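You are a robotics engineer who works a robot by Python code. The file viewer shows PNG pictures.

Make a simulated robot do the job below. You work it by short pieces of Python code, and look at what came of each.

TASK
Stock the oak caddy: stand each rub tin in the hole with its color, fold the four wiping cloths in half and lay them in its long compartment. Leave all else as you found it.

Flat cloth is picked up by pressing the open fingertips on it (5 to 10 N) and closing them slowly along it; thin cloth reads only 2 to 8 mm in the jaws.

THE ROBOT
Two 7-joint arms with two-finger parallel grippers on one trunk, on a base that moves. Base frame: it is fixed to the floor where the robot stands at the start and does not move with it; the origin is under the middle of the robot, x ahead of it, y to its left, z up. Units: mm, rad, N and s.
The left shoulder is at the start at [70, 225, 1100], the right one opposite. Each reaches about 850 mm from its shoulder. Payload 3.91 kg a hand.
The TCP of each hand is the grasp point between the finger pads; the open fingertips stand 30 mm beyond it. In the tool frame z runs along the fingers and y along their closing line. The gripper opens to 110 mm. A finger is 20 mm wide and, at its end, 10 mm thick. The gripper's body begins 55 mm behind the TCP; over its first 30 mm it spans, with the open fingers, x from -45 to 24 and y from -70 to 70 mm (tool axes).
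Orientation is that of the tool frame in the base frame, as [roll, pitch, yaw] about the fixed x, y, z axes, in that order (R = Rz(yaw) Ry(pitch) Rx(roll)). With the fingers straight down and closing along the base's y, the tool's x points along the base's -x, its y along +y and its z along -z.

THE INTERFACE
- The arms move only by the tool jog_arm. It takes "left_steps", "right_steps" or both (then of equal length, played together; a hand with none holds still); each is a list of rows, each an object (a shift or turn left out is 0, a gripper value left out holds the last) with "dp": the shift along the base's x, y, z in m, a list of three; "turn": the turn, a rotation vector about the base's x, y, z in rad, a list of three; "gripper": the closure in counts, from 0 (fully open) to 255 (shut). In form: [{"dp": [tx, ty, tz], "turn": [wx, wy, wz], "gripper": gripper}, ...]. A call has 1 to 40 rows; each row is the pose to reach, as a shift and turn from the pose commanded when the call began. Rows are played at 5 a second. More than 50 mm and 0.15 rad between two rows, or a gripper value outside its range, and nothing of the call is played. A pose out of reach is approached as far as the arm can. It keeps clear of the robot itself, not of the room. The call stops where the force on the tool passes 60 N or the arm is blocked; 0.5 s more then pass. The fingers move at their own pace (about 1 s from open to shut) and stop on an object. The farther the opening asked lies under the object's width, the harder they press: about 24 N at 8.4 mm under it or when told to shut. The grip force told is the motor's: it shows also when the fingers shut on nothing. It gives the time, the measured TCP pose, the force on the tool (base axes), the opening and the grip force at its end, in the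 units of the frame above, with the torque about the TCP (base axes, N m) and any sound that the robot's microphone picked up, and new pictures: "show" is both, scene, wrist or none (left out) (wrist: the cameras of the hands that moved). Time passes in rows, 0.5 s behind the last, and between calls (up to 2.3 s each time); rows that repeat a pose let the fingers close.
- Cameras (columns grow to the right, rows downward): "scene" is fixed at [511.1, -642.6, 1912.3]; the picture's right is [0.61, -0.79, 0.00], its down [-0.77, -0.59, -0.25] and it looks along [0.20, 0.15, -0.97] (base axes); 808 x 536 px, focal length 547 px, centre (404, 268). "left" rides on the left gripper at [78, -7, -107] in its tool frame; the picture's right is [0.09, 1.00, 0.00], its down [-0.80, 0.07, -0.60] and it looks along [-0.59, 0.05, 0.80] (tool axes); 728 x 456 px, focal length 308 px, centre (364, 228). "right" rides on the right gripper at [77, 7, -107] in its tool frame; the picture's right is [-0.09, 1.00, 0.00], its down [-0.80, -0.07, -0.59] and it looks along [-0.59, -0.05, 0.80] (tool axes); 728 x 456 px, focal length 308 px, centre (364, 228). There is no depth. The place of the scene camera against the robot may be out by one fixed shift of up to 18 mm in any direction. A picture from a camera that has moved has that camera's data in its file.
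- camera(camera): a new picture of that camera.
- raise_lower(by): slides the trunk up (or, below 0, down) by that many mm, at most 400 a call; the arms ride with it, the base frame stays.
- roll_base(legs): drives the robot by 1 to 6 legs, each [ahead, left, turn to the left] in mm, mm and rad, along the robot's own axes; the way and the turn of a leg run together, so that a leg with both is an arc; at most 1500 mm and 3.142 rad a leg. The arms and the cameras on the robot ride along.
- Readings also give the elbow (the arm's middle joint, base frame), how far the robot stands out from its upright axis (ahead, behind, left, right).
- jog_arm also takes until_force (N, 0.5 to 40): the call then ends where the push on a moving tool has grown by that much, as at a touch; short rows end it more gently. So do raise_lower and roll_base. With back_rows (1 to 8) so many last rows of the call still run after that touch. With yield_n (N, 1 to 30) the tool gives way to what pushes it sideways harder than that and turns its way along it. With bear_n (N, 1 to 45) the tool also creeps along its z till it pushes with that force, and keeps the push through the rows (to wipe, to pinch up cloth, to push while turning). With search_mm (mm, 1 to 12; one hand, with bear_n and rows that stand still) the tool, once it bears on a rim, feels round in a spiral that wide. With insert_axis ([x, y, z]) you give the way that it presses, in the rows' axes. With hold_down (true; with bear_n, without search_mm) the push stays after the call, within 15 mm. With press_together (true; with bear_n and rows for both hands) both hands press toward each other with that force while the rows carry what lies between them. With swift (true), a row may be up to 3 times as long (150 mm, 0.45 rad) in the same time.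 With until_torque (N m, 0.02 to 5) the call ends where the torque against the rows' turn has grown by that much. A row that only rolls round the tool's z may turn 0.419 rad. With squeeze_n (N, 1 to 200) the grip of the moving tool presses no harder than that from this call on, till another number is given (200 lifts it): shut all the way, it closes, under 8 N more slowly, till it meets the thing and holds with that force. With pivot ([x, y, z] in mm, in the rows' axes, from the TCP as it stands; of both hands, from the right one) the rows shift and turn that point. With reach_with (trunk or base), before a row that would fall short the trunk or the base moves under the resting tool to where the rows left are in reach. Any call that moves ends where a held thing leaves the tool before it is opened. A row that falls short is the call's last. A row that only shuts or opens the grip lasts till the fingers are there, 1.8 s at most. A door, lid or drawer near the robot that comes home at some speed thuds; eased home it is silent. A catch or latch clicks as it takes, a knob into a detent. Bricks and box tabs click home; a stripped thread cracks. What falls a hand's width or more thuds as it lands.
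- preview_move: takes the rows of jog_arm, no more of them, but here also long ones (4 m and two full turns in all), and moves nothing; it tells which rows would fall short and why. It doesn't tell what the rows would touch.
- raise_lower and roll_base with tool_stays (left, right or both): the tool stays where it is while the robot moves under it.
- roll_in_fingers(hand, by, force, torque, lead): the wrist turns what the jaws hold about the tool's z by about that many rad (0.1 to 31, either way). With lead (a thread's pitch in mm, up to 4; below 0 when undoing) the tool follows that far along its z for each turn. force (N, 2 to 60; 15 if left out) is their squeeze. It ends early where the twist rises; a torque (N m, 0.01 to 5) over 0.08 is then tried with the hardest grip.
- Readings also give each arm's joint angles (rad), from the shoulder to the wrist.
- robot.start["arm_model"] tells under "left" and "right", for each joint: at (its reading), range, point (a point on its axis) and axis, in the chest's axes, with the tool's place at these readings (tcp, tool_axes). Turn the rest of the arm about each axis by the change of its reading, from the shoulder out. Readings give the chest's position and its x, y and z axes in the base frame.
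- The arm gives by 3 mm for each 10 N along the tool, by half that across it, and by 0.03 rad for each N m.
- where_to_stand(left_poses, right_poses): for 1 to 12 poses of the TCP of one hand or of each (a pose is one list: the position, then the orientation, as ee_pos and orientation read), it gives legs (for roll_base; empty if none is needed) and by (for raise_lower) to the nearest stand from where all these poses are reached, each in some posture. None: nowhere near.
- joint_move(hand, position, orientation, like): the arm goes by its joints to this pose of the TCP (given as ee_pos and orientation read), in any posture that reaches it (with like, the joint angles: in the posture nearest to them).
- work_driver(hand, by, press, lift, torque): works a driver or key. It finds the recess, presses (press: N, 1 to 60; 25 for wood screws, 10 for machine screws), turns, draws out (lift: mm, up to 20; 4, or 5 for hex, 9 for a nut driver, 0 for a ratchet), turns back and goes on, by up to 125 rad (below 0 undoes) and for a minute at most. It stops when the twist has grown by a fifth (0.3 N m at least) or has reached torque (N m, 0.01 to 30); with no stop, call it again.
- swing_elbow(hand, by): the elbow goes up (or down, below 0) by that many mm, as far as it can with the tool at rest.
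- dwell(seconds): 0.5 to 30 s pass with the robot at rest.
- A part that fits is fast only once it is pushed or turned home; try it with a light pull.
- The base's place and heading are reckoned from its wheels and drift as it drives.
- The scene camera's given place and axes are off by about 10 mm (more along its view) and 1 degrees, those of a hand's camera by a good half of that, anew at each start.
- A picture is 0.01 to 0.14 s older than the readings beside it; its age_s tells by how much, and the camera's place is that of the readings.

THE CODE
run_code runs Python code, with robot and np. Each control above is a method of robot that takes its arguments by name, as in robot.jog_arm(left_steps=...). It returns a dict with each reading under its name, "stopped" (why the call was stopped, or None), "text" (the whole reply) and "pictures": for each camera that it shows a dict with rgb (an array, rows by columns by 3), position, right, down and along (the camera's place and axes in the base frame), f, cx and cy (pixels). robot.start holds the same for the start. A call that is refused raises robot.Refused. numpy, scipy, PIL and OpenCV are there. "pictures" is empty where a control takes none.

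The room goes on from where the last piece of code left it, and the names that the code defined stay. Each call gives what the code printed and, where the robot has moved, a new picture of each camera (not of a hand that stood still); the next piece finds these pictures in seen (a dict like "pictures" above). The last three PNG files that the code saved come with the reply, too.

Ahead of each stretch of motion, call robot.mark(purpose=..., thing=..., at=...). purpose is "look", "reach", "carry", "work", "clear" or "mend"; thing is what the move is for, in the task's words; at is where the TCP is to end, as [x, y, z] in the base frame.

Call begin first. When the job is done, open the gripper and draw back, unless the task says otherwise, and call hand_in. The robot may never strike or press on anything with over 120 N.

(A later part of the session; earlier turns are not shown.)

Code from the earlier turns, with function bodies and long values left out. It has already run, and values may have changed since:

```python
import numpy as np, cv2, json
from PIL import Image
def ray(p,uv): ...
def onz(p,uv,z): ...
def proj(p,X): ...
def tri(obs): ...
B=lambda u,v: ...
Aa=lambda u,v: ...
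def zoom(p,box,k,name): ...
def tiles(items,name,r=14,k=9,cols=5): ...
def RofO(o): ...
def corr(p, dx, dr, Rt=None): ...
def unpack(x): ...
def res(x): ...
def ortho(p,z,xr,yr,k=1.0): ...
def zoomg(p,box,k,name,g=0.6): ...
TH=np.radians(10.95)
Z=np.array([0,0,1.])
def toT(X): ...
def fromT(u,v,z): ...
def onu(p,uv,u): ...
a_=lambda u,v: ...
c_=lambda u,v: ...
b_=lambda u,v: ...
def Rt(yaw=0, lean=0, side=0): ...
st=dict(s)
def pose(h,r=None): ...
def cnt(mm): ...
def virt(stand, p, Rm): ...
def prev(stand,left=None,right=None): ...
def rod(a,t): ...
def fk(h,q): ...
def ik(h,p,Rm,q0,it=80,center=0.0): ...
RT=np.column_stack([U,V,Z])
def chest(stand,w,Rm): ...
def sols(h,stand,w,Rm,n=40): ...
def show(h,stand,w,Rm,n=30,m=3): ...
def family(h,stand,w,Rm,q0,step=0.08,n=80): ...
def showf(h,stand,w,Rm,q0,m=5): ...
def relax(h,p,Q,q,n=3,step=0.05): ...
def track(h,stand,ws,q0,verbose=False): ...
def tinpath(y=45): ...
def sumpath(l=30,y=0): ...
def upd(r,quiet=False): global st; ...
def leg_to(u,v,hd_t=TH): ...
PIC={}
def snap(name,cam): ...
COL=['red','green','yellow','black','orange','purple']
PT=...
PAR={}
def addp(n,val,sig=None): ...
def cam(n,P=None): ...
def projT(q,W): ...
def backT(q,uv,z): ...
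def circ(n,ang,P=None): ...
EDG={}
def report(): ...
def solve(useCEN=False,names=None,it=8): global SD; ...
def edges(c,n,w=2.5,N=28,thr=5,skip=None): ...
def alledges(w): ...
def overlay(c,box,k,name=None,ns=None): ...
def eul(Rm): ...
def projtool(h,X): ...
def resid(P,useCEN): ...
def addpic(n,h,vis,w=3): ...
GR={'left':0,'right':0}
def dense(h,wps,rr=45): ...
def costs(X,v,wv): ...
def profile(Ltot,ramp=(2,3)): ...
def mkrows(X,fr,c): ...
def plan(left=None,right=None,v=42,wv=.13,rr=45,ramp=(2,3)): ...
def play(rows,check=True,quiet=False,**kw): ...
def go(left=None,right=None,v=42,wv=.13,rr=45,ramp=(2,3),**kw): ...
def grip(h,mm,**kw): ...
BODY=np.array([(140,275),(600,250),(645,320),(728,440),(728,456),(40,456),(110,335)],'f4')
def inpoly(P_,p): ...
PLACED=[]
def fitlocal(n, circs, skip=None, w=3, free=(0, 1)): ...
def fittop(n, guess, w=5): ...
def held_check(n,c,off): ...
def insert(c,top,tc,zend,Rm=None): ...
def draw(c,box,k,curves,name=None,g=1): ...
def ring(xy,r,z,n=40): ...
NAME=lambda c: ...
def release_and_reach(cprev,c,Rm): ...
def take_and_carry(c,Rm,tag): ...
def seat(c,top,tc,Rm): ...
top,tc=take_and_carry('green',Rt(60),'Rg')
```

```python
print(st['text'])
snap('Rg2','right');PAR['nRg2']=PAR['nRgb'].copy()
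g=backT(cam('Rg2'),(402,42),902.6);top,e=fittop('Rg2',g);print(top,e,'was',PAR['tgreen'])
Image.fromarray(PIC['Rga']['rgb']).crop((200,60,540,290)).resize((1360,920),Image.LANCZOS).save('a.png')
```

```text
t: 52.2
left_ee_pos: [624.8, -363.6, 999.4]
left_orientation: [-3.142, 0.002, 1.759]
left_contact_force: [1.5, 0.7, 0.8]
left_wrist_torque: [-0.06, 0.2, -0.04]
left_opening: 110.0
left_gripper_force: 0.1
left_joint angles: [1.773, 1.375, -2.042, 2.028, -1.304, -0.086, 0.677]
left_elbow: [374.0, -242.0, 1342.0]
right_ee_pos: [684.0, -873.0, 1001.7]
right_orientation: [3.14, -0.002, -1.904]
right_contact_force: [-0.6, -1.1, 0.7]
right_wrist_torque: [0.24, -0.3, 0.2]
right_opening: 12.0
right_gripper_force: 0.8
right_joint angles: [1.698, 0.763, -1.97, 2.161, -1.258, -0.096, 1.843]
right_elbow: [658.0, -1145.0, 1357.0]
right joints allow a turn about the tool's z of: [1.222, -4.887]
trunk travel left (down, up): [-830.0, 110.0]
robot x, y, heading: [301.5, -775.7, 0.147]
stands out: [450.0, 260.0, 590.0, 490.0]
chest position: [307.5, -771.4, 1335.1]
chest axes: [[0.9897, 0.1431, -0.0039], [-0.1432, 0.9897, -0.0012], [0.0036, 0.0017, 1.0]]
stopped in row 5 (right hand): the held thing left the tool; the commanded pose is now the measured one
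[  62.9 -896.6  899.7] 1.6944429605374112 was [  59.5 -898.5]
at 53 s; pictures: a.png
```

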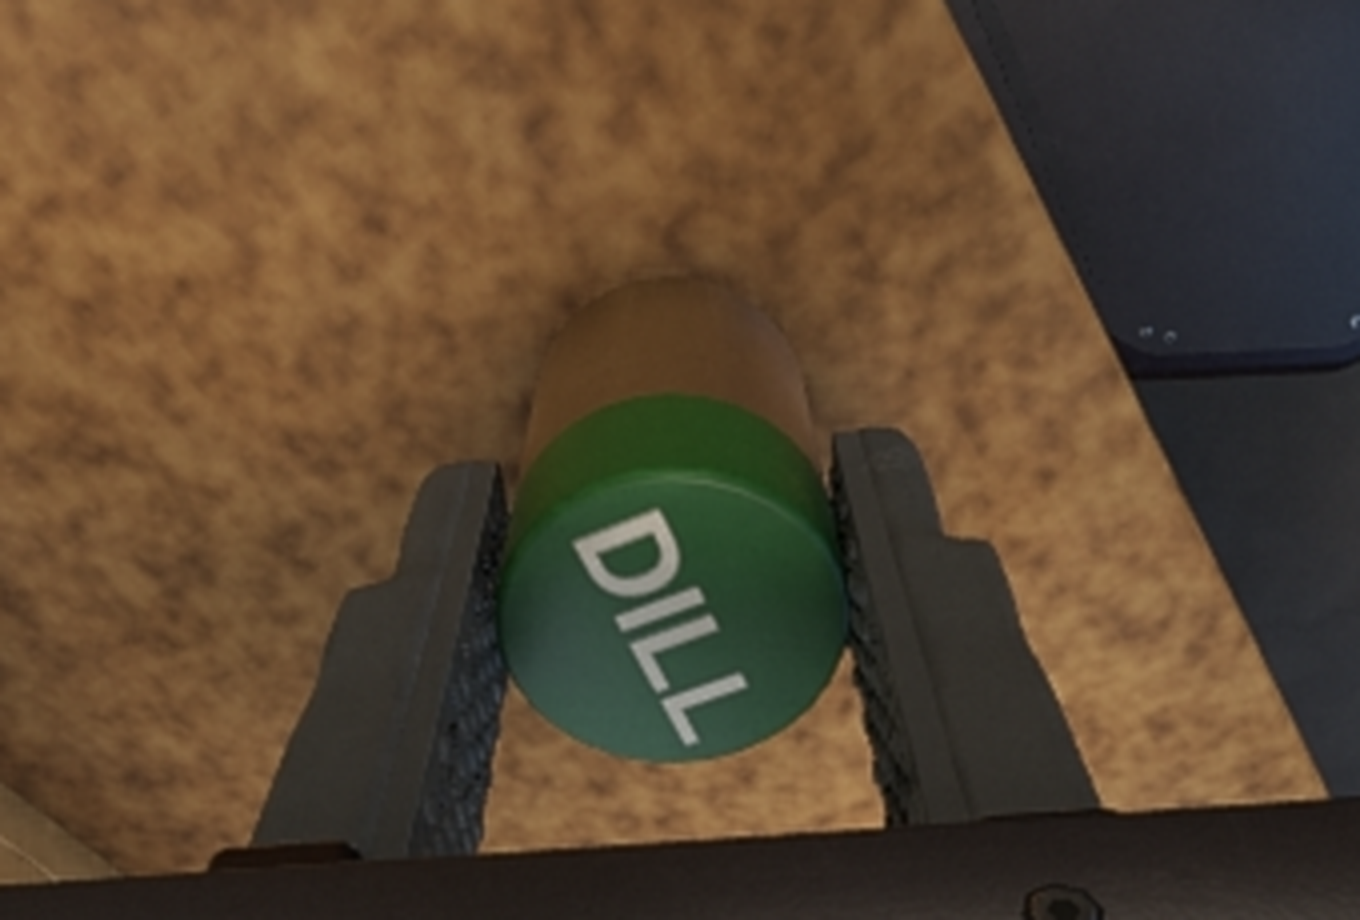

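```python
a=draw('Rg2',(340,0,470,100),6,[(ring(PAR['tgreen'],20.6,902.6),'cyan'),(ring(PAR['tgreen'],20,841.5),'red')])
snap('S3','scene')
b=draw('S0',(545,430,600,485),11,[(ring(PAR['tgreen'],20.6,902.6),'cyan')]);c=draw('S3',(545,430,600,485),11,[(ring(PAR['tgreen'],20.6,902.6),'cyan')])
o=Image.new('RGB',(a.width+b.width*2,610));o.paste(a,(0,0));o.paste(b,(a.width,0));o.paste(c,(a.width+b.width,0));o.save('a.png')
```

```text
at 53 s; pictures: a.png
```

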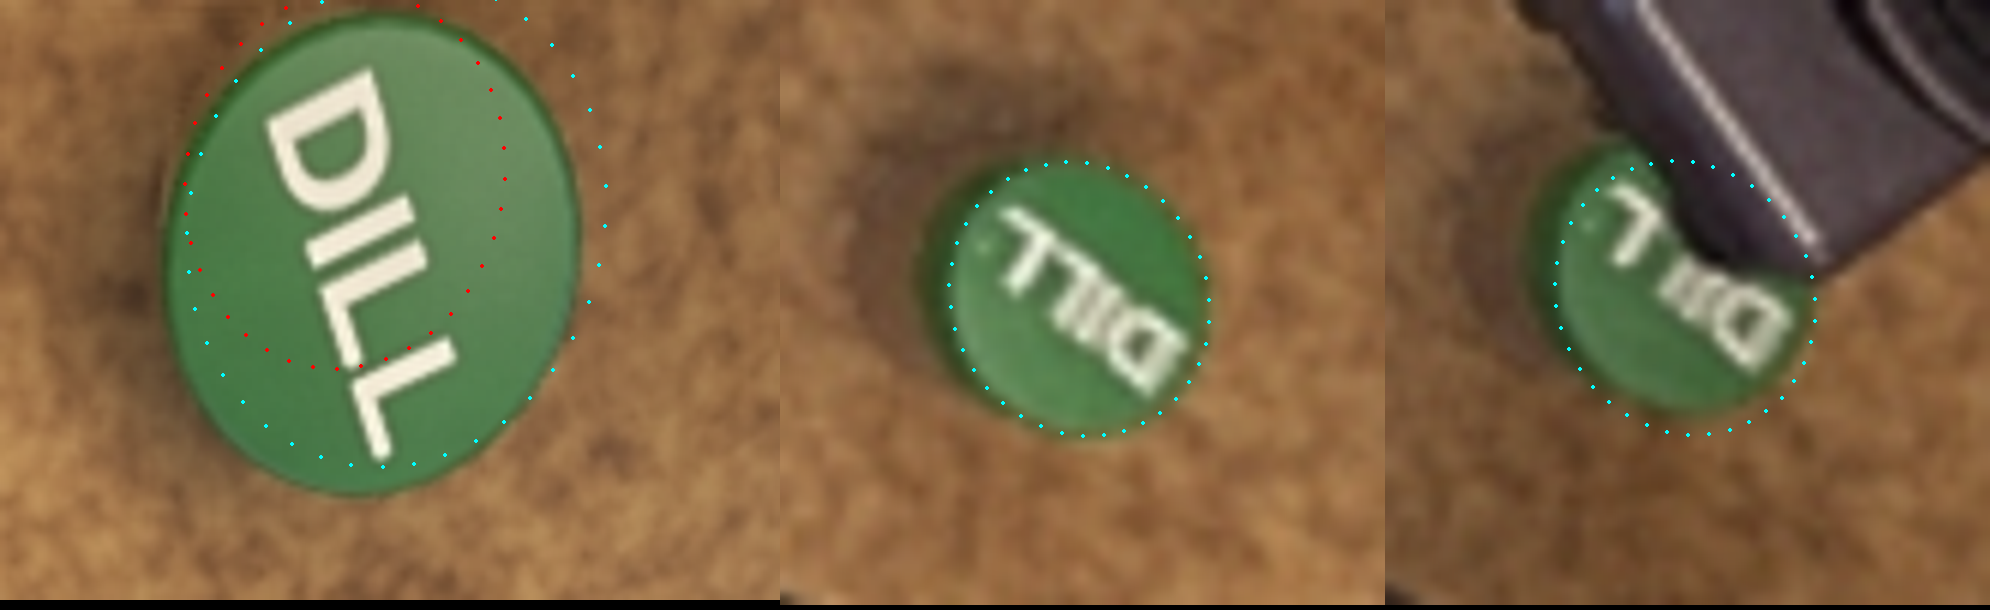

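```python
top,e=fittop('Rg2',np.array([62.7,-896.4,902.6]),w=3);print(top,e);PAR['tgreen']=top[:2]
for k in [k for k in EDG if k[1]=='tgreen']: EDG.pop(k)
w=PAR['tgreen'];GR['right']=cnt(12)
robot.mark(purpose='mend',thing='green rub tin',at=fromT(*w,900).tolist())
go(right=[((w[0]+12,w[1]+8,985),Rt(60),70),((*w,950),Rt(60),70),((*w,900),Rt(60),70)],v=22,rr=25)
r=grip('right',0,squeeze_n=200)
snap('Rg3','right');PAR['nRg3']=np.zeros(6);tc=toT(PIC['Rg3']['tcp']);top,e=fittop('Rg3',np.r_[tc[:2],902.6]);off=top-tc;print('in hand',off,e)
robot.mark(purpose='carry',thing='green rub tin',at=fromT(*PAR['hgreen'],912).tolist())
r=go(right=[((*tc[:2],920),Rt(60))],v=7,ramp=(1,0));print(r['text'][-900:])
snap('Rg4','right');PAR['nRg4']=np.zeros(6);tc=toT(PIC['Rg4']['tcp']);top,e=fittop('Rg4',tc+off);print('in hand',top-tc,e)
```

```text
[  63.  -896.6  899.7] 1.691352878066147
t 54.8 stopped None
  left T [ 152.1 -349.5  999.9] F [0.8, 0.2, 2.0] open 110.0 0.0 q [1.77, 1.38, -2.04, 2.03, -1.3, -0.09, 0.68]
  right T [  62.4 -897.3  899.7] F [-0.4, 0.0, 1.2] open 69.2 0.1 q [1.48, 0.87, -2.15, 2.13, -1.03, -0.39, 1.65]
  base [-242.7 -692.2] hd -2.5 chest z 1334.9 []
t 56.1 stopped None
  left T [ 152.2 -349.5  999.8] F [0.7, 0.3, 1.9] open 110.0 0.1 q [1.77, 1.38, -2.04, 2.03, -1.3, -0.09, 0.68]
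  right T [  62.4 -897.2  900.6] F [-0.6, -1.0, 2.3] open 41.2 23.4 q [1.48, 0.87, -2.14, 2.13, -1.03, -0.39, 1.65]
  base [-242.7 -692.2] hd -2.5 chest z 1334.9 []
in hand [0.6 1.6 0.2] 1.1763225049863906
t 57.9 stopped None
  left T [ 152.2 -349.5  999.8] F [0.7, 0.3, 1.9] open 110.0 0.1 q [1.77, 1.38, -2.04, 2.03, -1.3, -0.09, 0.68]
  right T [  62.5 -897.   918.7] F [0.0, -0.9, -1.9] open 41.2 23.6 q [1.51, 0.89, -2.12, 2.18, -1.08, -0.36, 1.69]
  base [-242.7 -692.2] hd -2.5 chest z 1334.9 []
ientation: [3.14, 0.002, 1.759]
left_contact_force: [0.7, 0.3, 1.9]
left_wrist_torque: [-0.01, 0.12, -0.01]
left_opening: 110.0
left_gripper_force: 0.1
left_joint angles: [1.773, 1.375, -2.042, 2.028, -1.304, -0.086, 0.679]
left_elbow: [373.0, -242.0, 1341.0]
right_ee_pos: [640.2, -918.8, 918.7]
right_orientation: [-3.138, 0.002, -1.906]
right_contact_force: [0.0, -0.9, -1.9]
right_wrist_torque: [0.05, -0.06, 0.09]
right_opening: 41.2
right_gripper_force: 23.6
right_joint angles: [1.51, 0.89, -2.122, 2.178, -1.079, -0.365, 1.686]
right_elbow: [635.0, -1178.0, 1312.0]
right joints allow a turn about the tool's z of: [1.396, -4.712]
trunk travel left (down, up): [-830.0, 110.0]
robot x, y, heading: [301.6, -775.7, 0.147]
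stands out: [450.0, 260.0, 590.0, 520.0]
chest position: [306.8, -772.1, 1334.9]
chest axes: [[0.9897, 0.1431, -0.0033], [-0.1431, 0.9897, -0.0006], [0.0031, 0.0011, 1.0]]
in hand [0.6 1.6 0.2] 0.5757050250825869
at 58 s; pictures: scene, right
```

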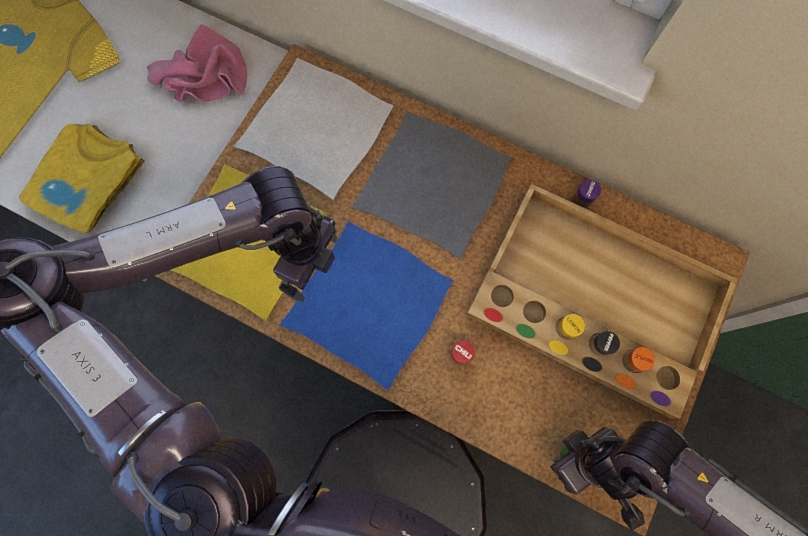

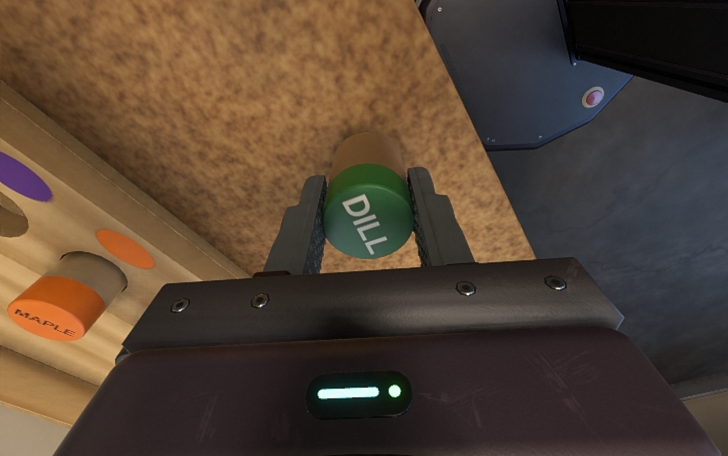

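```python
hw=PAR['hgreen']-off[:2]
go(right=[((tc[0]+50,tc[1]+45,975),Rt(60)),((*hw,985),Rt(60)),((*hw,943),Rt(60))],v=30,rr=30,ramp=(3,3))
assert not st['stopped']
top,tc=held_check('Rg5','green',off)
```

```text
t 61.7 stopped None
  left T [ 152.3 -349.1  999.6] F [0.2, -0.9, 0.8] open 110.0 0.0 q [1.79, 1.38, -2.06, 2.03, -1.3, -0.09, 0.68]
  right T [ 275.4 -745.6  942.9] F [-0.8, 0.7, 0.9] open 41.2 23.7 q [1.52, 0.17, -1.95, 1.26, -1.18, 0.08, 1.58]
  base [-242.7 -692.2] hd -2.5 chest z 1335.3 []
 picture shift [ 0.  -0.3  0.1] rms 0.47 {'dred': 25, 'dgreen': 40, 'dyellow': 22}
 tin top [ 275.9 -744.8  943.9] rms 0.68 minus tcp [0.5 0.8 1. ] hole minus tin [-0.1  0.8]
at 62 s; pictures: scene, right
```

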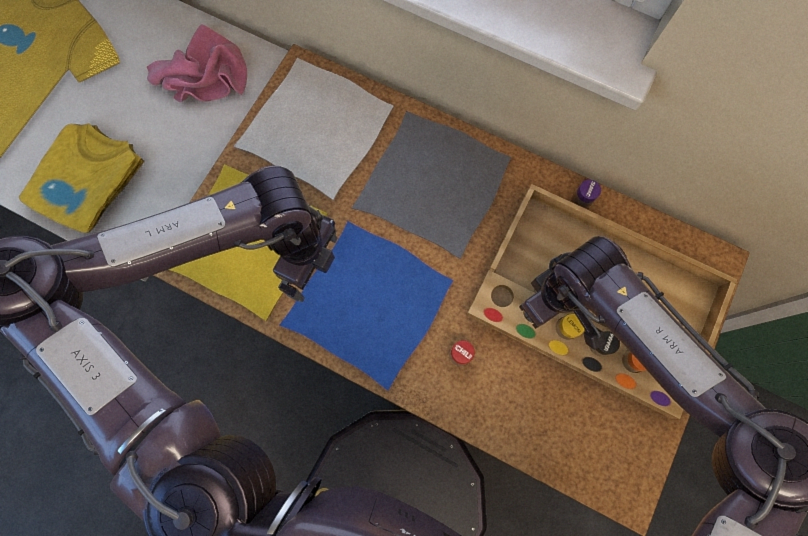

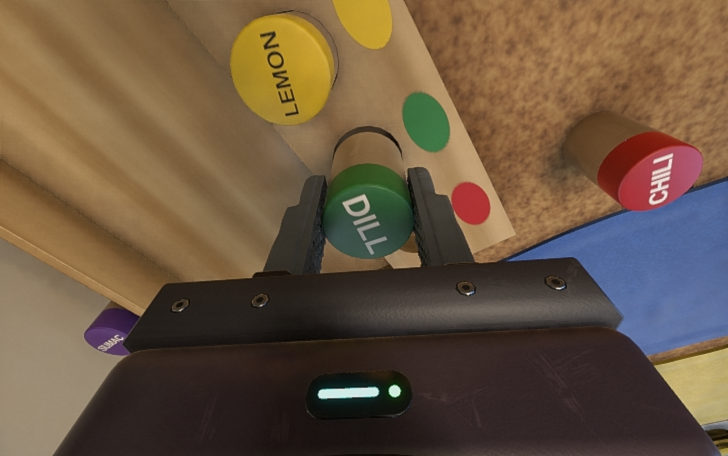

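```python
def release_and_reach(cprev,c,Rm):
    tc=toT(st['right_ee_pos']);w=PAR['t'+c]
    robot.mark(purpose='clear',thing=NAME(cprev),at=fromT(tc[0],tc[1],965).tolist())
    grip('right',62,quiet=True);PLACED.append(cprev)
    robot.mark(purpose='reach',thing=NAME(c),at=fromT(*w,900).tolist())
    go(right=[((tc[0],tc[1],975),None,62),((*w,972),Rm,66),((*w,900),Rm,66)],rr=30,quiet=True)
def take_and_carry(c,Rm,tag):
    tc=toT(st['right_ee_pos']);print('at',tc,'aim',PAR['t'+c])
    assert np.linalg.norm(tc[:2]-PAR['t'+c])<3.5 and not st['stopped']
    grip('right',0,squeeze_n=200,quiet=True);print('opening',st['right_opening'],st['right_gripper_force']);assert 38<st['right_opening']<44
    n=tag+'a';snap(n,'right');PAR['n'+n]=np.zeros(6);tc=toT(PIC[n]['tcp']);top,e=fittop(n,np.r_[tc[:2],902.6]);off=top-tc;print('in hand',off,e)
    hw=PAR['h'+c]-off[:2]
    robot.mark(purpose='carry',thing=NAME(c),at=fromT(*hw,912).tolist())
    go(right=[((*tc[:2],980),Rm),((*hw,980),Rm),((*hw,943),Rm)],v=30,rr=35,ramp=(4,3),quiet=True);assert not st['stopped']
    return held_check(tag+'b',c,off)
seat('green',top,tc,Rt(60))
release_and_reach('green','red',Rt(60))
top,tc=take_and_carry('red',Rt(60),'Rr')
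```

```text
t 63.8 stopped stopped in row 8 (right hand): the force on the tool changed by as much as was asked; the commanded pose now lies on the row's line, as far along as the tool got
  left T [ 152.6 -349.   999.4] F [0.0, 0.4, 1.8] open 110.0 0.1 q [1.79, 1.37, -2.06, 2.03, -1.3, -0.08, 0.68]
  right T [ 275.2 -744.9  912.8] F [-0.8, 0.5, 1.2] open 41.2 23.5 q [1.48, 0.13, -2.0, 1.2, -1.13, 0.06, 1.57]
  base [-242.7 -692.2] hd -2.5 chest z 1334.9 []
lid top now at 913.8
at [ 141.9 -651.   899.6] aim [ 141.7 -651. ]
opening 41.2 23.9
in hand [0.3 1.2 1.4] 0.7897945188473716
 picture shift [-0.  -0.6  0.2] rms 0.54 {'dred': 39, 'dgreen': 20}
 tin top [ 278.3 -676.   944.4] rms 0.59 minus tcp [0.3 0.7 1.4] hole minus tin [-1.1 -0.1]
at 72 s; pictures: scene, right
```

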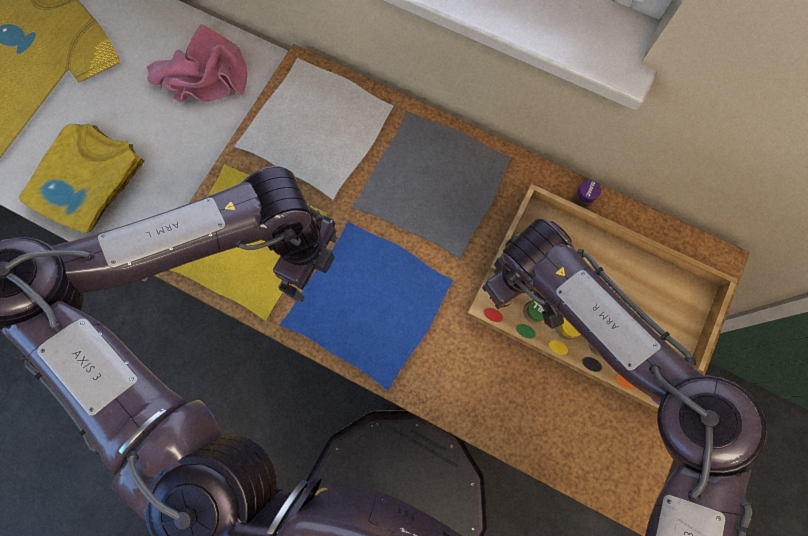

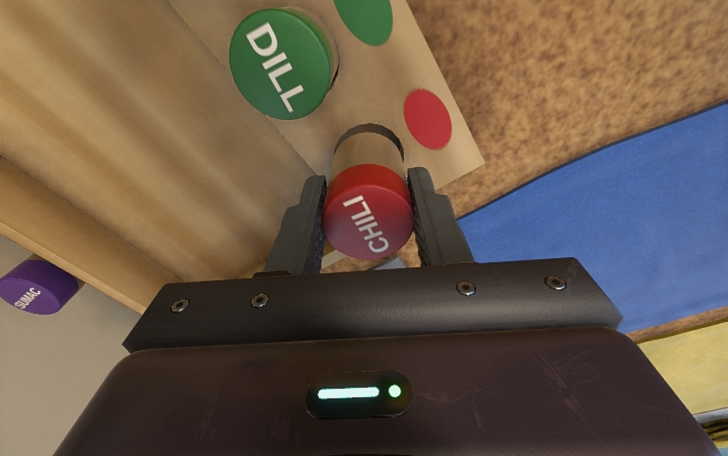

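```python
seat('red',top,tc,Rt(60))
x,y,hd=st['robot x, y, heading'];bT=toT([x,y,0])
def rob(W): d=np.array(W)-bT;a=hd-TH;return np.array([d[0]*np.cos(a)+d[1]*np.sin(a),-d[0]*np.sin(a)+d[1]*np.cos(a),d[2]])
for z in(200,250,300,350):
    print(z,'button L3',rob(backT(cam('L3'),(182,92),z)),'S0',fromT(*backT(cam('S0'),(58.5,396),z)),'col',[rob(backT(cam('L3'),(a/3,40+b/3),z))[:2] for a,b in[(470,272),(590,290),(615,440)]],[rob(backT(cam('R3'),uv,z))[:2] for uv in[(571,22),(579,88)]])
print('sill',tri([(cam('S0'),c_(848,303)),(cam('R2'),(671,347))]),toT(tri([(cam('S0'),c_(848,303)),(cam('R2'),(671,347))])[0]))
for uv in[(352,141),(190,161)]: print('wall',backT(cam('R2'),uv,0))
zoom(PIC['R2'],(640,300,728,400),10,'a.png')
for n in PT: print(n,PAR[n],end='; ')
```

```text
t 73.7 stopped stopped in row 8 (right hand): the force on the tool changed by as much as was asked; the commanded pose now lies on the row's line, as far along as the tool got
  left T [ 152.5 -349.   999.4] F [-0.4, -1.2, 0.6] open 110.0 0.0 q [1.8, 1.38, -2.06, 2.04, -1.31, -0.08, 0.69]
  right T [ 275.9 -677.1  912.2] F [-0.8, -0.1, 0.8] open 41.2 24.1 q [1.52, -0.1, -2.1, 1.05, -1.08, 0.2, 1.68]
  base [-242.7 -692.2] hd -2.5 chest z 1331.5 []
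lid top now at 913.6
200 button L3 [-105.4  170.3  200. ] S0 [-78.5 227.8 200. ] col [array([-202. ,   50.4]), array([-88.8,  47.2]), array([ -92.9, -122.2])] [array([-100.1,  -53.7]), array([-87.4, 115.9])]
250 button L3 [-79.3 184.9 250. ] S0 [-61.  202.3 250. ] col [array([-170.5,   71.6]), array([-63.7,  68.6]), array([-67.6, -91.4])] [array([-78.1, -70.7]), array([-66.1,  89.6])]
300 button L3 [-53.3 199.4 300. ] S0 [-43.5 176.8 300. ] col [array([-139.1,   92.8]), array([-38.6,  90. ]), array([-42.2, -60.6])] [array([-56.1, -87.7]), array([-44.8,  63.2])]
350 button L3 [-27.2 213.9 350. ] S0 [-25.9 151.4 350. ] col [array([-107.7,  114. ]), array([-13.5, 111.4]), array([-16.8, -29.8])] [array([ -34.2, -104.7]), array([-23.5,  36.9])]
sill (array([1129.2, -657.1, 1154.4]), [9.378739087612853, 9.378739087613129]) [ 592.4 -732.9 1154.4]
wall [  599.2 -1320.8     0. ]
wall [  587.5 -2152.2     0. ]
Ynr [  33.9 -281.5  844.3]; Ynl [ 34.3 -32.5 844.3]; Yfl [287.1 -35.4 844.6]; Bnl [  37.6 -308.4  844.2]; Bnr [  19.7 -557.2  844.3]; Bfr [ 271.5 -577.   844. ]; Gnr [ 317.9 -571.4  844.5]; Wnl [330.7 -31.2 844.3]; Tnr [   -5.  -1082.6   841.2]; Tnl [ 15.8  -7.6 841.4]; cadnr [  210.  -1059.7   873.1]; cadnl [ 218.3 -630.1  873.1]; cadfl [ 507.2 -635.8  894.4]; cadfr [  499.  -1064.4   894.4]; cadwr [  304.3 -1060.7   894.4]; Gfr [ 569.9 -574.3  844.4]; Gnl [ 317.9 -322.3  844.3]; Bfl [ 289.4 -328.7  844.8]; Wnr [ 317.1 -279.7  844.2]; Wfl [582.2 -46.5 844.3]; Yfr [ 286.3 -284.1  844.2]; Tfr [  591.8 -1094.3   841.4];
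at 74 s; pictures: scene, right, a.png
```

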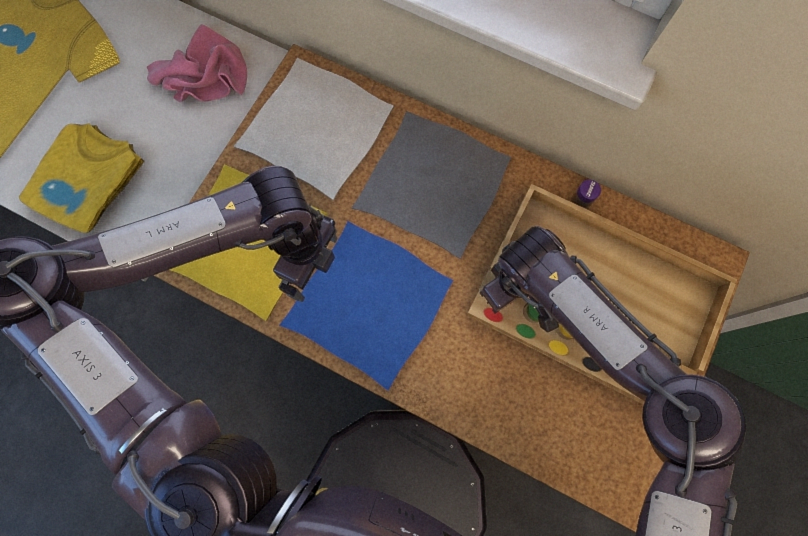

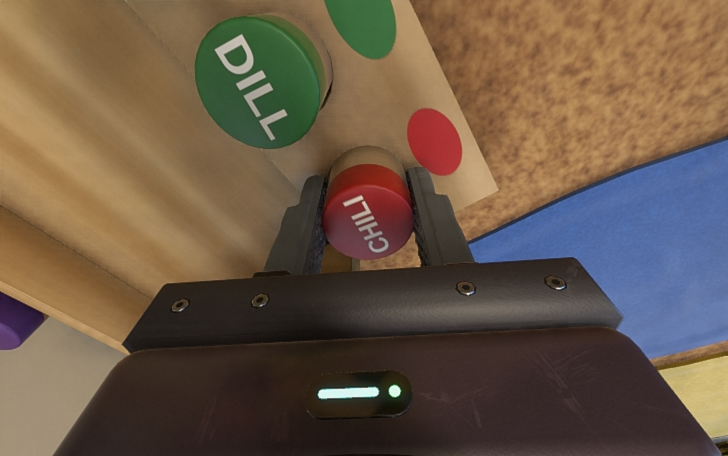

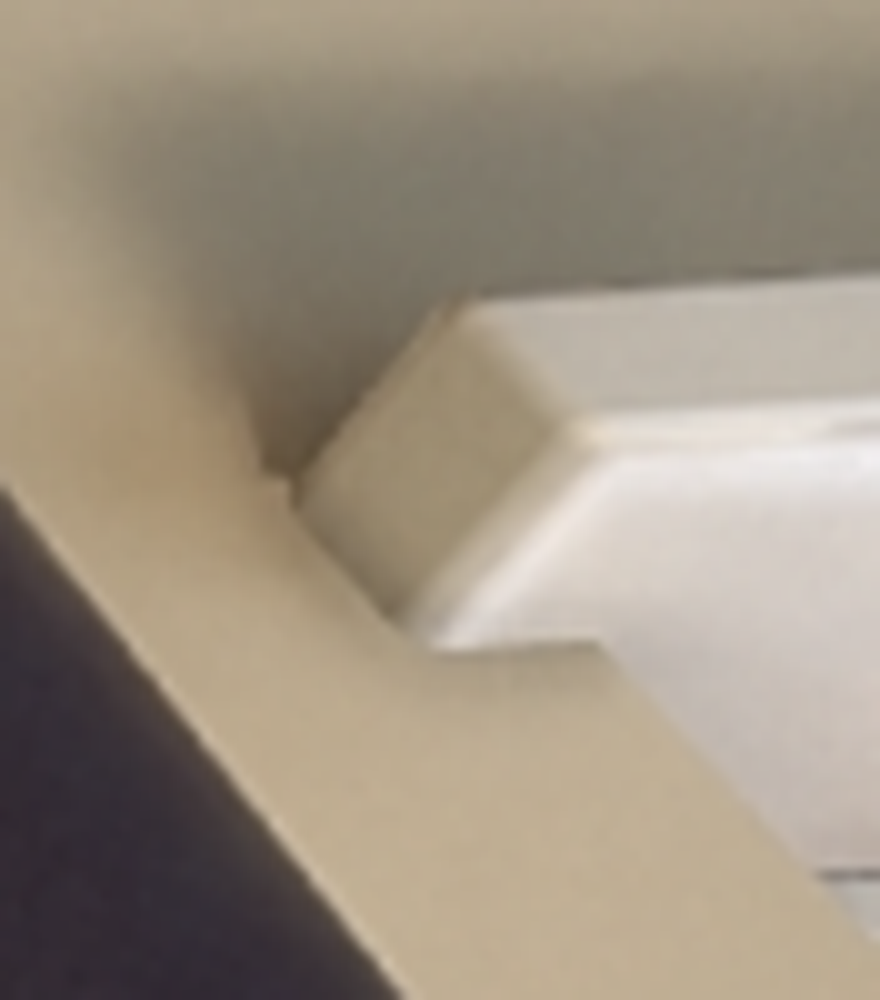

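```python
for a,b in[((848,303),(698,343.5)),((830,330),(684.5,329.5)),((888,212),(682.5,364.5))]:
    X_,e=tri([(cam('S0'),c_(*a)),(cam('R2'),b)]);print(toT(X_),e)
qr=st['right_joint angles']
def tcp_for(xy,zc,l,yaw=0,back=16):
    # TCP for a grip whose middle (back mm beyond the TCP along the fingers) lies on the tin's axis at height zc
    Rm=Rt(0,l);Rm=rod(Z,np.radians(yaw))@Rm;return tuple(np.r_[xy,zc]-back*(RT.T@Rm[:,2])),Rm
for stand in[(-165,-692,1331),(-165,-740,1331),(-165,-740,1290),(-150,-760,1300)]:
  for l in(20,28):
    g,Rm=tcp_for(PAR['tpurple'],891,l,15);hp,Rh=tcp_for(PAR['hpurple'],903,l,15);up=lambda w,d,du=0:(w[0]+du,w[1],w[2]+d)
    ws=[((350,-690,975),Rt(60)),(up(g,70,-30),Rm),(g,Rm),(up(g,80),Rm),(up(hp,80),Rh),(hp,Rh),(up(hp,70),Rh),((146,-530,980),Rt(90))]
    o,q=track('right',stand,ws,qr);print(stand,l,np.round(o[:,0]).tolist(),np.round(o[:,1],2).tolist(),np.round(q,2).tolist())
```

```text
[ 564.2 -724.3 1176.9] [0.0891512605283139, 0.08915126052818693]
[ 563.7 -725.1 1152.1] [0.6266156131703098, 0.6266156131703863]
[ 620.7 -724.4 1179.6] [0.11534444566771022, 0.11534444566751843]
(-165, -692, 1331) 20 [0.0, 0.0, 0.0, 0.0, 0.0, 0.0, 0.0, 0.0] [0.35, 0.35, 0.14, 0.33, 0.04, 0.08, 0.13, 0.05] [0.21, -0.25, -1.03, 1.63, 0.14, -1.96, -0.65]
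(-165, -692, 1331) 28 [0.0, 0.0, 0.0, 0.0, 0.0, 0.0, 0.0, 0.0] [0.35, 0.37, 0.51, 0.52, 0.31, 0.41, 0.38, 0.07] [1.59, -0.33, -1.88, 1.47, -1.26, 0.05, 1.81]
(-165, -740, 1331) 20 [0.0, 0.0, 0.0, 0.0, 0.0, 0.0, 0.0, 0.0] [0.3, 0.33, 0.14, 0.25, 0.1, 0.11, 0.16, 0.03] [0.29, -0.37, -1.11, 1.44, 0.33, -1.91, -0.74]
(-165, -740, 1331) 28 [0.0, 0.0, 0.0, 0.0, 0.0, 25.0, 4.0, 0.0] [0.3, 0.35, 0.35, 0.41, 0.04, 0.0, 0.0, 0.03] [0.29, -0.37, -1.11, 1.44, 0.31, -1.91, -0.73]
(-165, -740, 1290) 20 [0.0, 0.0, 0.0, 0.0, 0.0, 0.0, 0.0, 37.0] [0.31, 0.34, 0.12, 0.18, 0.32, 0.36, 0.33, 0.05] [1.64, -0.34, -1.78, 1.44, -1.28, 0.09, 1.8]
(-165, -740, 1290) 28 [0.0, 0.0, 0.0, 0.0, 0.0, 0.0, 0.0, 39.0] [0.31, 0.35, 0.42, 0.43, 0.23, 0.29, 0.27, 0.06] [1.65, -0.34, -1.79, 1.45, -1.27, 0.1, 1.8]
(-150, -760, 1300) 20 [0.0, 0.0, 0.0, 0.0, 0.0, 0.0, 0.0, 73.0] [0.26, 0.3, 0.1, 0.18, 0.28, 0.32, 0.29, 0.09] [1.63, -0.31, -1.8, 1.51, -1.2, 0.07, 1.83]
(-150, -760, 1300) 28 [0.0, 0.0, 0.0, 0.0, 0.0, 0.0, 0.0, 77.0] [0.26, 0.32, 0.41, 0.44, 0.17, 0.24, 0.22, 0.1] [1.62, -0.3, -1.79, 1.52, -1.2, 0.05, 1.83]
at 74 s; pictures: none, as the robot has not moved
```

```python
g,Rm=tcp_for(PAR['tpurple'],891,28,0,15);print(g)
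tc=toT(st['right_ee_pos'])
robot.mark(purpose='clear',thing='red rub tin',at=fromT(tc[0],tc[1],965).tolist())
grip('right',62,quiet=True);PLACED.append('red')
robot.mark(purpose='reach',thing='purple rub tin',at=fromT(*g).tolist())
go(right=[((tc[0],tc[1],985),None,62),((g[0]-118,g[1],g[2]+75),Rm,70)],rr=30)
r=upd(robot.roll_base(legs=[leg_to(-165,-692,TH-np.radians(1.6))],tool_stays='left'))
GCUR=2;snap('Rp1','right');snap('Lp1','left')
```

```text
(np.float64(536.3004223648675), np.float64(-744.645554201163), np.float64(904.2442138928839))
t 77.6 stopped None
  left T [ 152.4 -349.   999.6] F [0.5, -1.6, 1.2] open 110.0 0.1 q [1.8, 1.38, -2.06, 2.04, -1.31, -0.08, 0.69]
  right T [ 417.8 -744.9  979.3] F [-0.1, -0.6, -0.4] open 69.2 0.2 q [1.52, 0.14, -1.9, 1.08, -0.94, -0.29, 2.46]
  base [-242.7 -692.2] hd -2.5 chest z 1331.4 []
t 79.9 stopped None
  left T [ 149.9 -348.9 1000.3] F [1.5, 0.0, 0.4] open 110.0 0.0 q [1.78, 1.6, -2.04, 2.28, -1.37, -0.18, 0.7]
  right T [ 493.9 -734.5  980.3] F [0.7, 0.1, -0.1] open 69.2 0.1 q [1.52, 0.14, -1.9, 1.08, -0.94, -0.28, 2.46]
  base [-165.7 -692.3] hd -1.9 chest z 1331.5 []
at 80 s; pictures: scene, right
```

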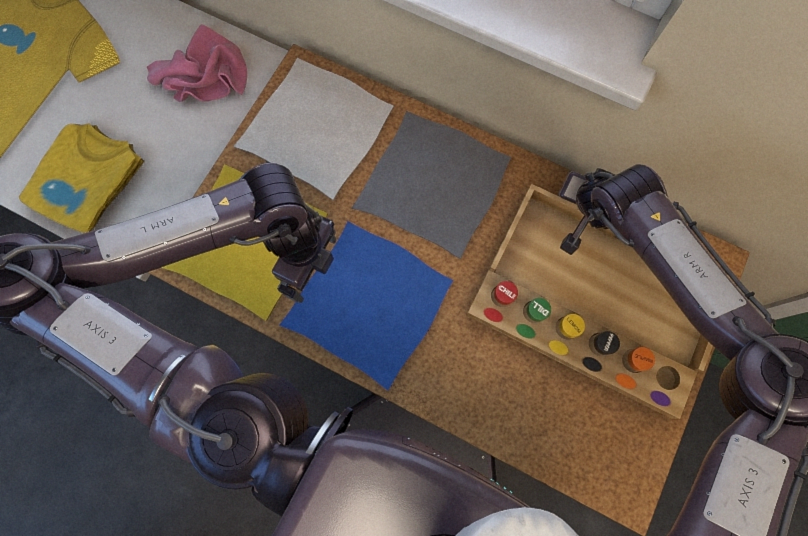

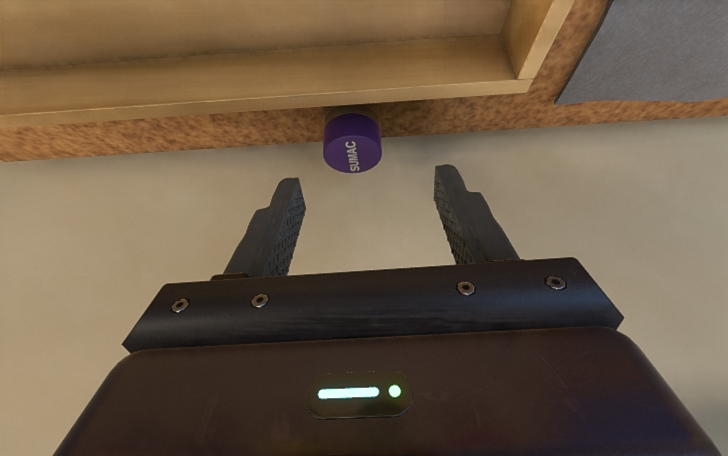

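```python
PAR['g2']=np.zeros(3)
def predtiles(n,names,name='a.png',extra=[]):
    q=cam(n);items=[(PIC[n],projT(q,PAR[k]),n+' '+k) for k in names]+extra;return items
items=predtiles('Rp1',['cadfl','Gfr'])+predtiles('Lp1',['Bnl','Bfl','Gnl','Yfr','Wnr'])
tiles(items,'a.png',r=12,k=10,cols=4)
draw('Rp1',(300,90,410,190),8,[(ring(PAR['tpurple'],20.6,902.6),'cyan')],'b.png',.7)
```

```text
at 80 s; pictures: a.png, b.png
```

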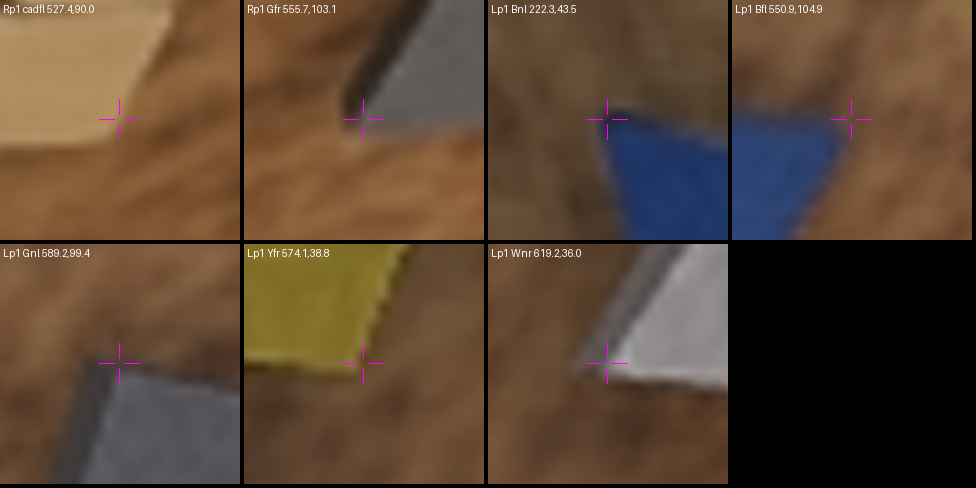

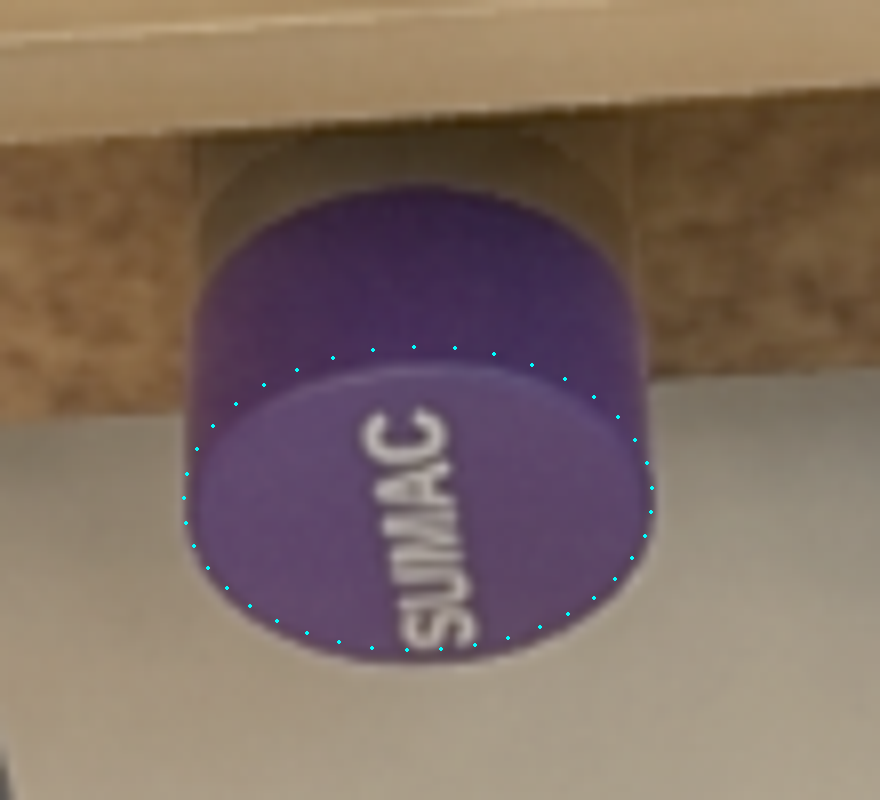

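```python
g,Rm=tcp_for(PAR['tpurple']+[1.5,0],891,28,0,15)
go(right=[((g[0]-14,g[1],g[2]+36),Rm,70),(g,Rm,70)],v=24,rr=20)
snap('Rp2','right')
r=grip('right',0,squeeze_n=200)
snap('Rp3','right')
draw('Rp3',(270,40,470,280),5,[(ring(PAR['tpurple'],20.6,902.6),'cyan')],'a.png',.7)
```

```text
t 81.9 stopped None
  left T [ 150.9 -349.   999.9] F [0.9, 1.8, 0.9] open 110.0 0.1 q [1.78, 1.59, -2.04, 2.28, -1.37, -0.18, 0.7]
  right T [ 539.  -744.2  903.6] F [0.1, 0.1, 0.4] open 69.2 0.0 q [1.32, -0.09, -1.96, 0.52, -0.78, -0.13, 2.24]
  base [-165.7 -692.3] hd -1.9 chest z 1331.4 []
t 83.3 stopped None
  left T [ 151.  -348.9  999.9] F [0.8, 2.0, 1.0] open 110.0 0.1 q [1.78, 1.6, -2.04, 2.28, -1.37, -0.18, 0.7]
  right T [ 538.3 -744.5  903.3] F [0.7, 0.1, -0.2] open 40.8 23.6 q [1.32, -0.08, -1.96, 0.53, -0.78, -0.14, 2.24]
  base [-165.7 -692.3] hd -1.9 chest z 1331.5 []
at 83 s; pictures: scene, right, a.png
```

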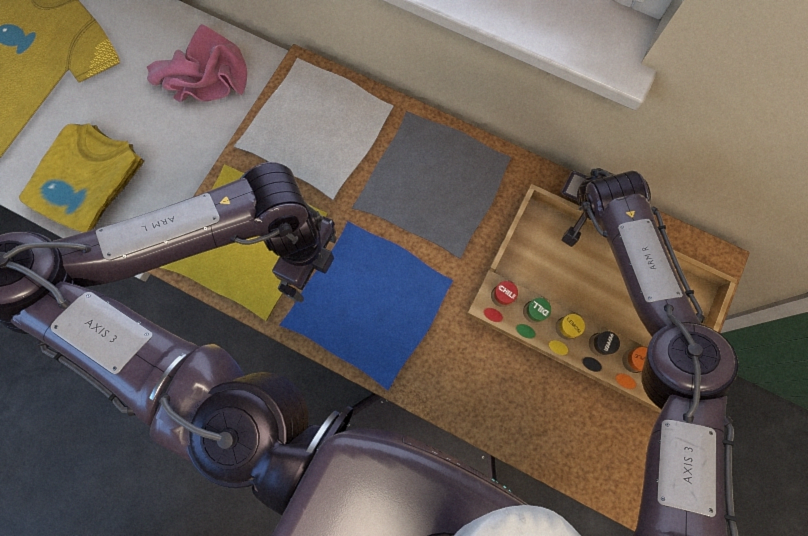

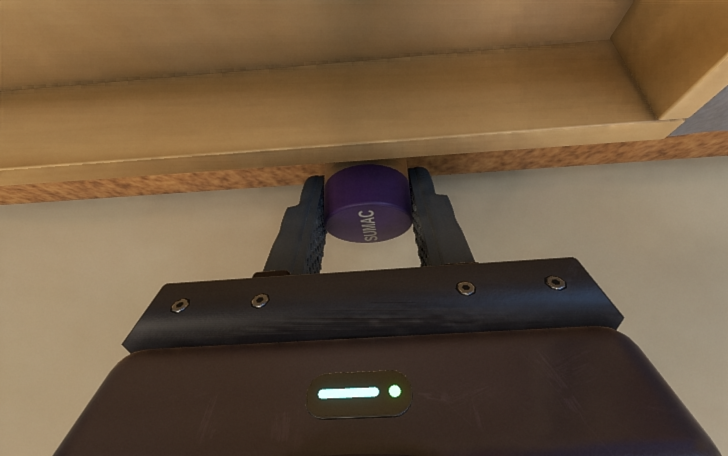

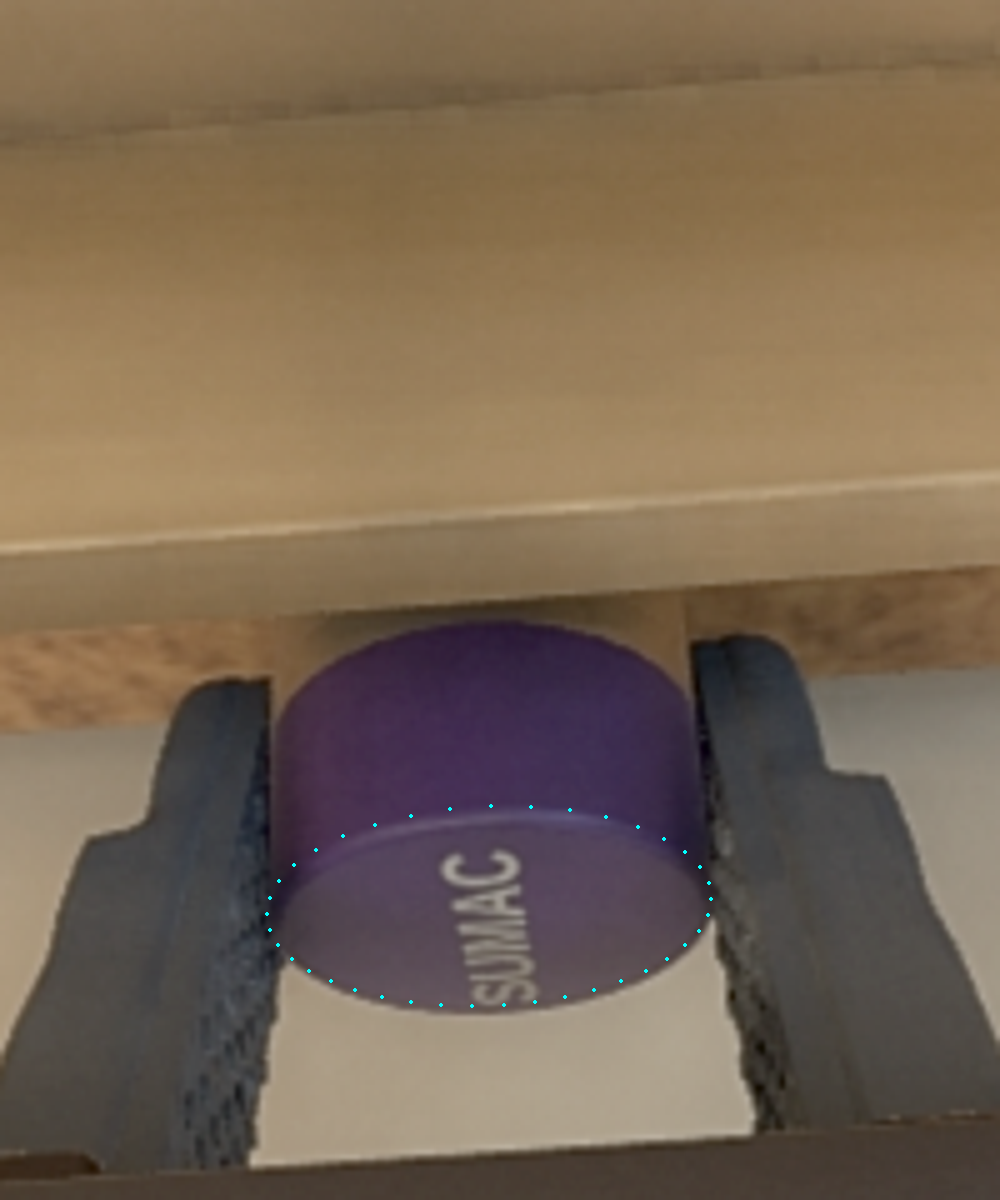

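```python
tc=toT(st['right_ee_pos']);off=np.array([545,-744.7,902.6])-tc;hw=PAR['hpurple']-off[:2];print(off)
robot.mark(purpose='carry',thing='purple rub tin',at=fromT(*hw,915).tolist())
go(right=[((*tc[:2],992),Rm),((380,-940,994),Rm),((*hw,990),Rm),((*hw,943),Rm)],v=32,rr=24,ramp=(4,3))
snap('Rp4','right');PAR['nRp4']=np.zeros(6);tc=toT(PIC['Rp4']['tcp'])
ORG=np.array([(405,60),(600,60),(600,260),(405,260)],'f4')
fitlocal('Rp4',['hpurple','dpurple','dorange','dblack'],skip=lambda p,a:inpoly(BODY,p))
t_=tc+off
draw('Rp4',(240,0,560,270),4.5,[(ring(PAR['hpurple'],21.9,873.1),'cyan'),(ring(t_,20.6,t_[2]),'yellow'),(ring(t_,20,t_[2]-61.1),'red')]+[(circ('d'+c,np.linspace(0,6.3,30)),'cyan') for c in COL],'a.png',.7)
```

```text
[ 6.7 -0.2 -0.7]
t 88.3 stopped None
  left T [ 150.9 -350.  1000.3] F [-0.5, 2.1, -0.5] open 110.0 0.1 q [1.81, 1.59, -2.08, 2.27, -1.36, -0.18, 0.69]
  right T [  263.7 -1015.8   943.2] F [0.1, -0.9, -0.6] open 40.8 23.6 q [1.54, 1.37, -2.13, 2.09, -0.59, -0.53, 2.0]
  base [-165.7 -692.3] hd -1.9 chest z 1331.6 []
 picture shift [-0.6  0.3 -0.5] rms 0.56 {'hpurple': 23, 'dpurple': 38, 'dorange': 40, 'dblack': 27}
at 88 s; pictures: scene, right, a.png
```

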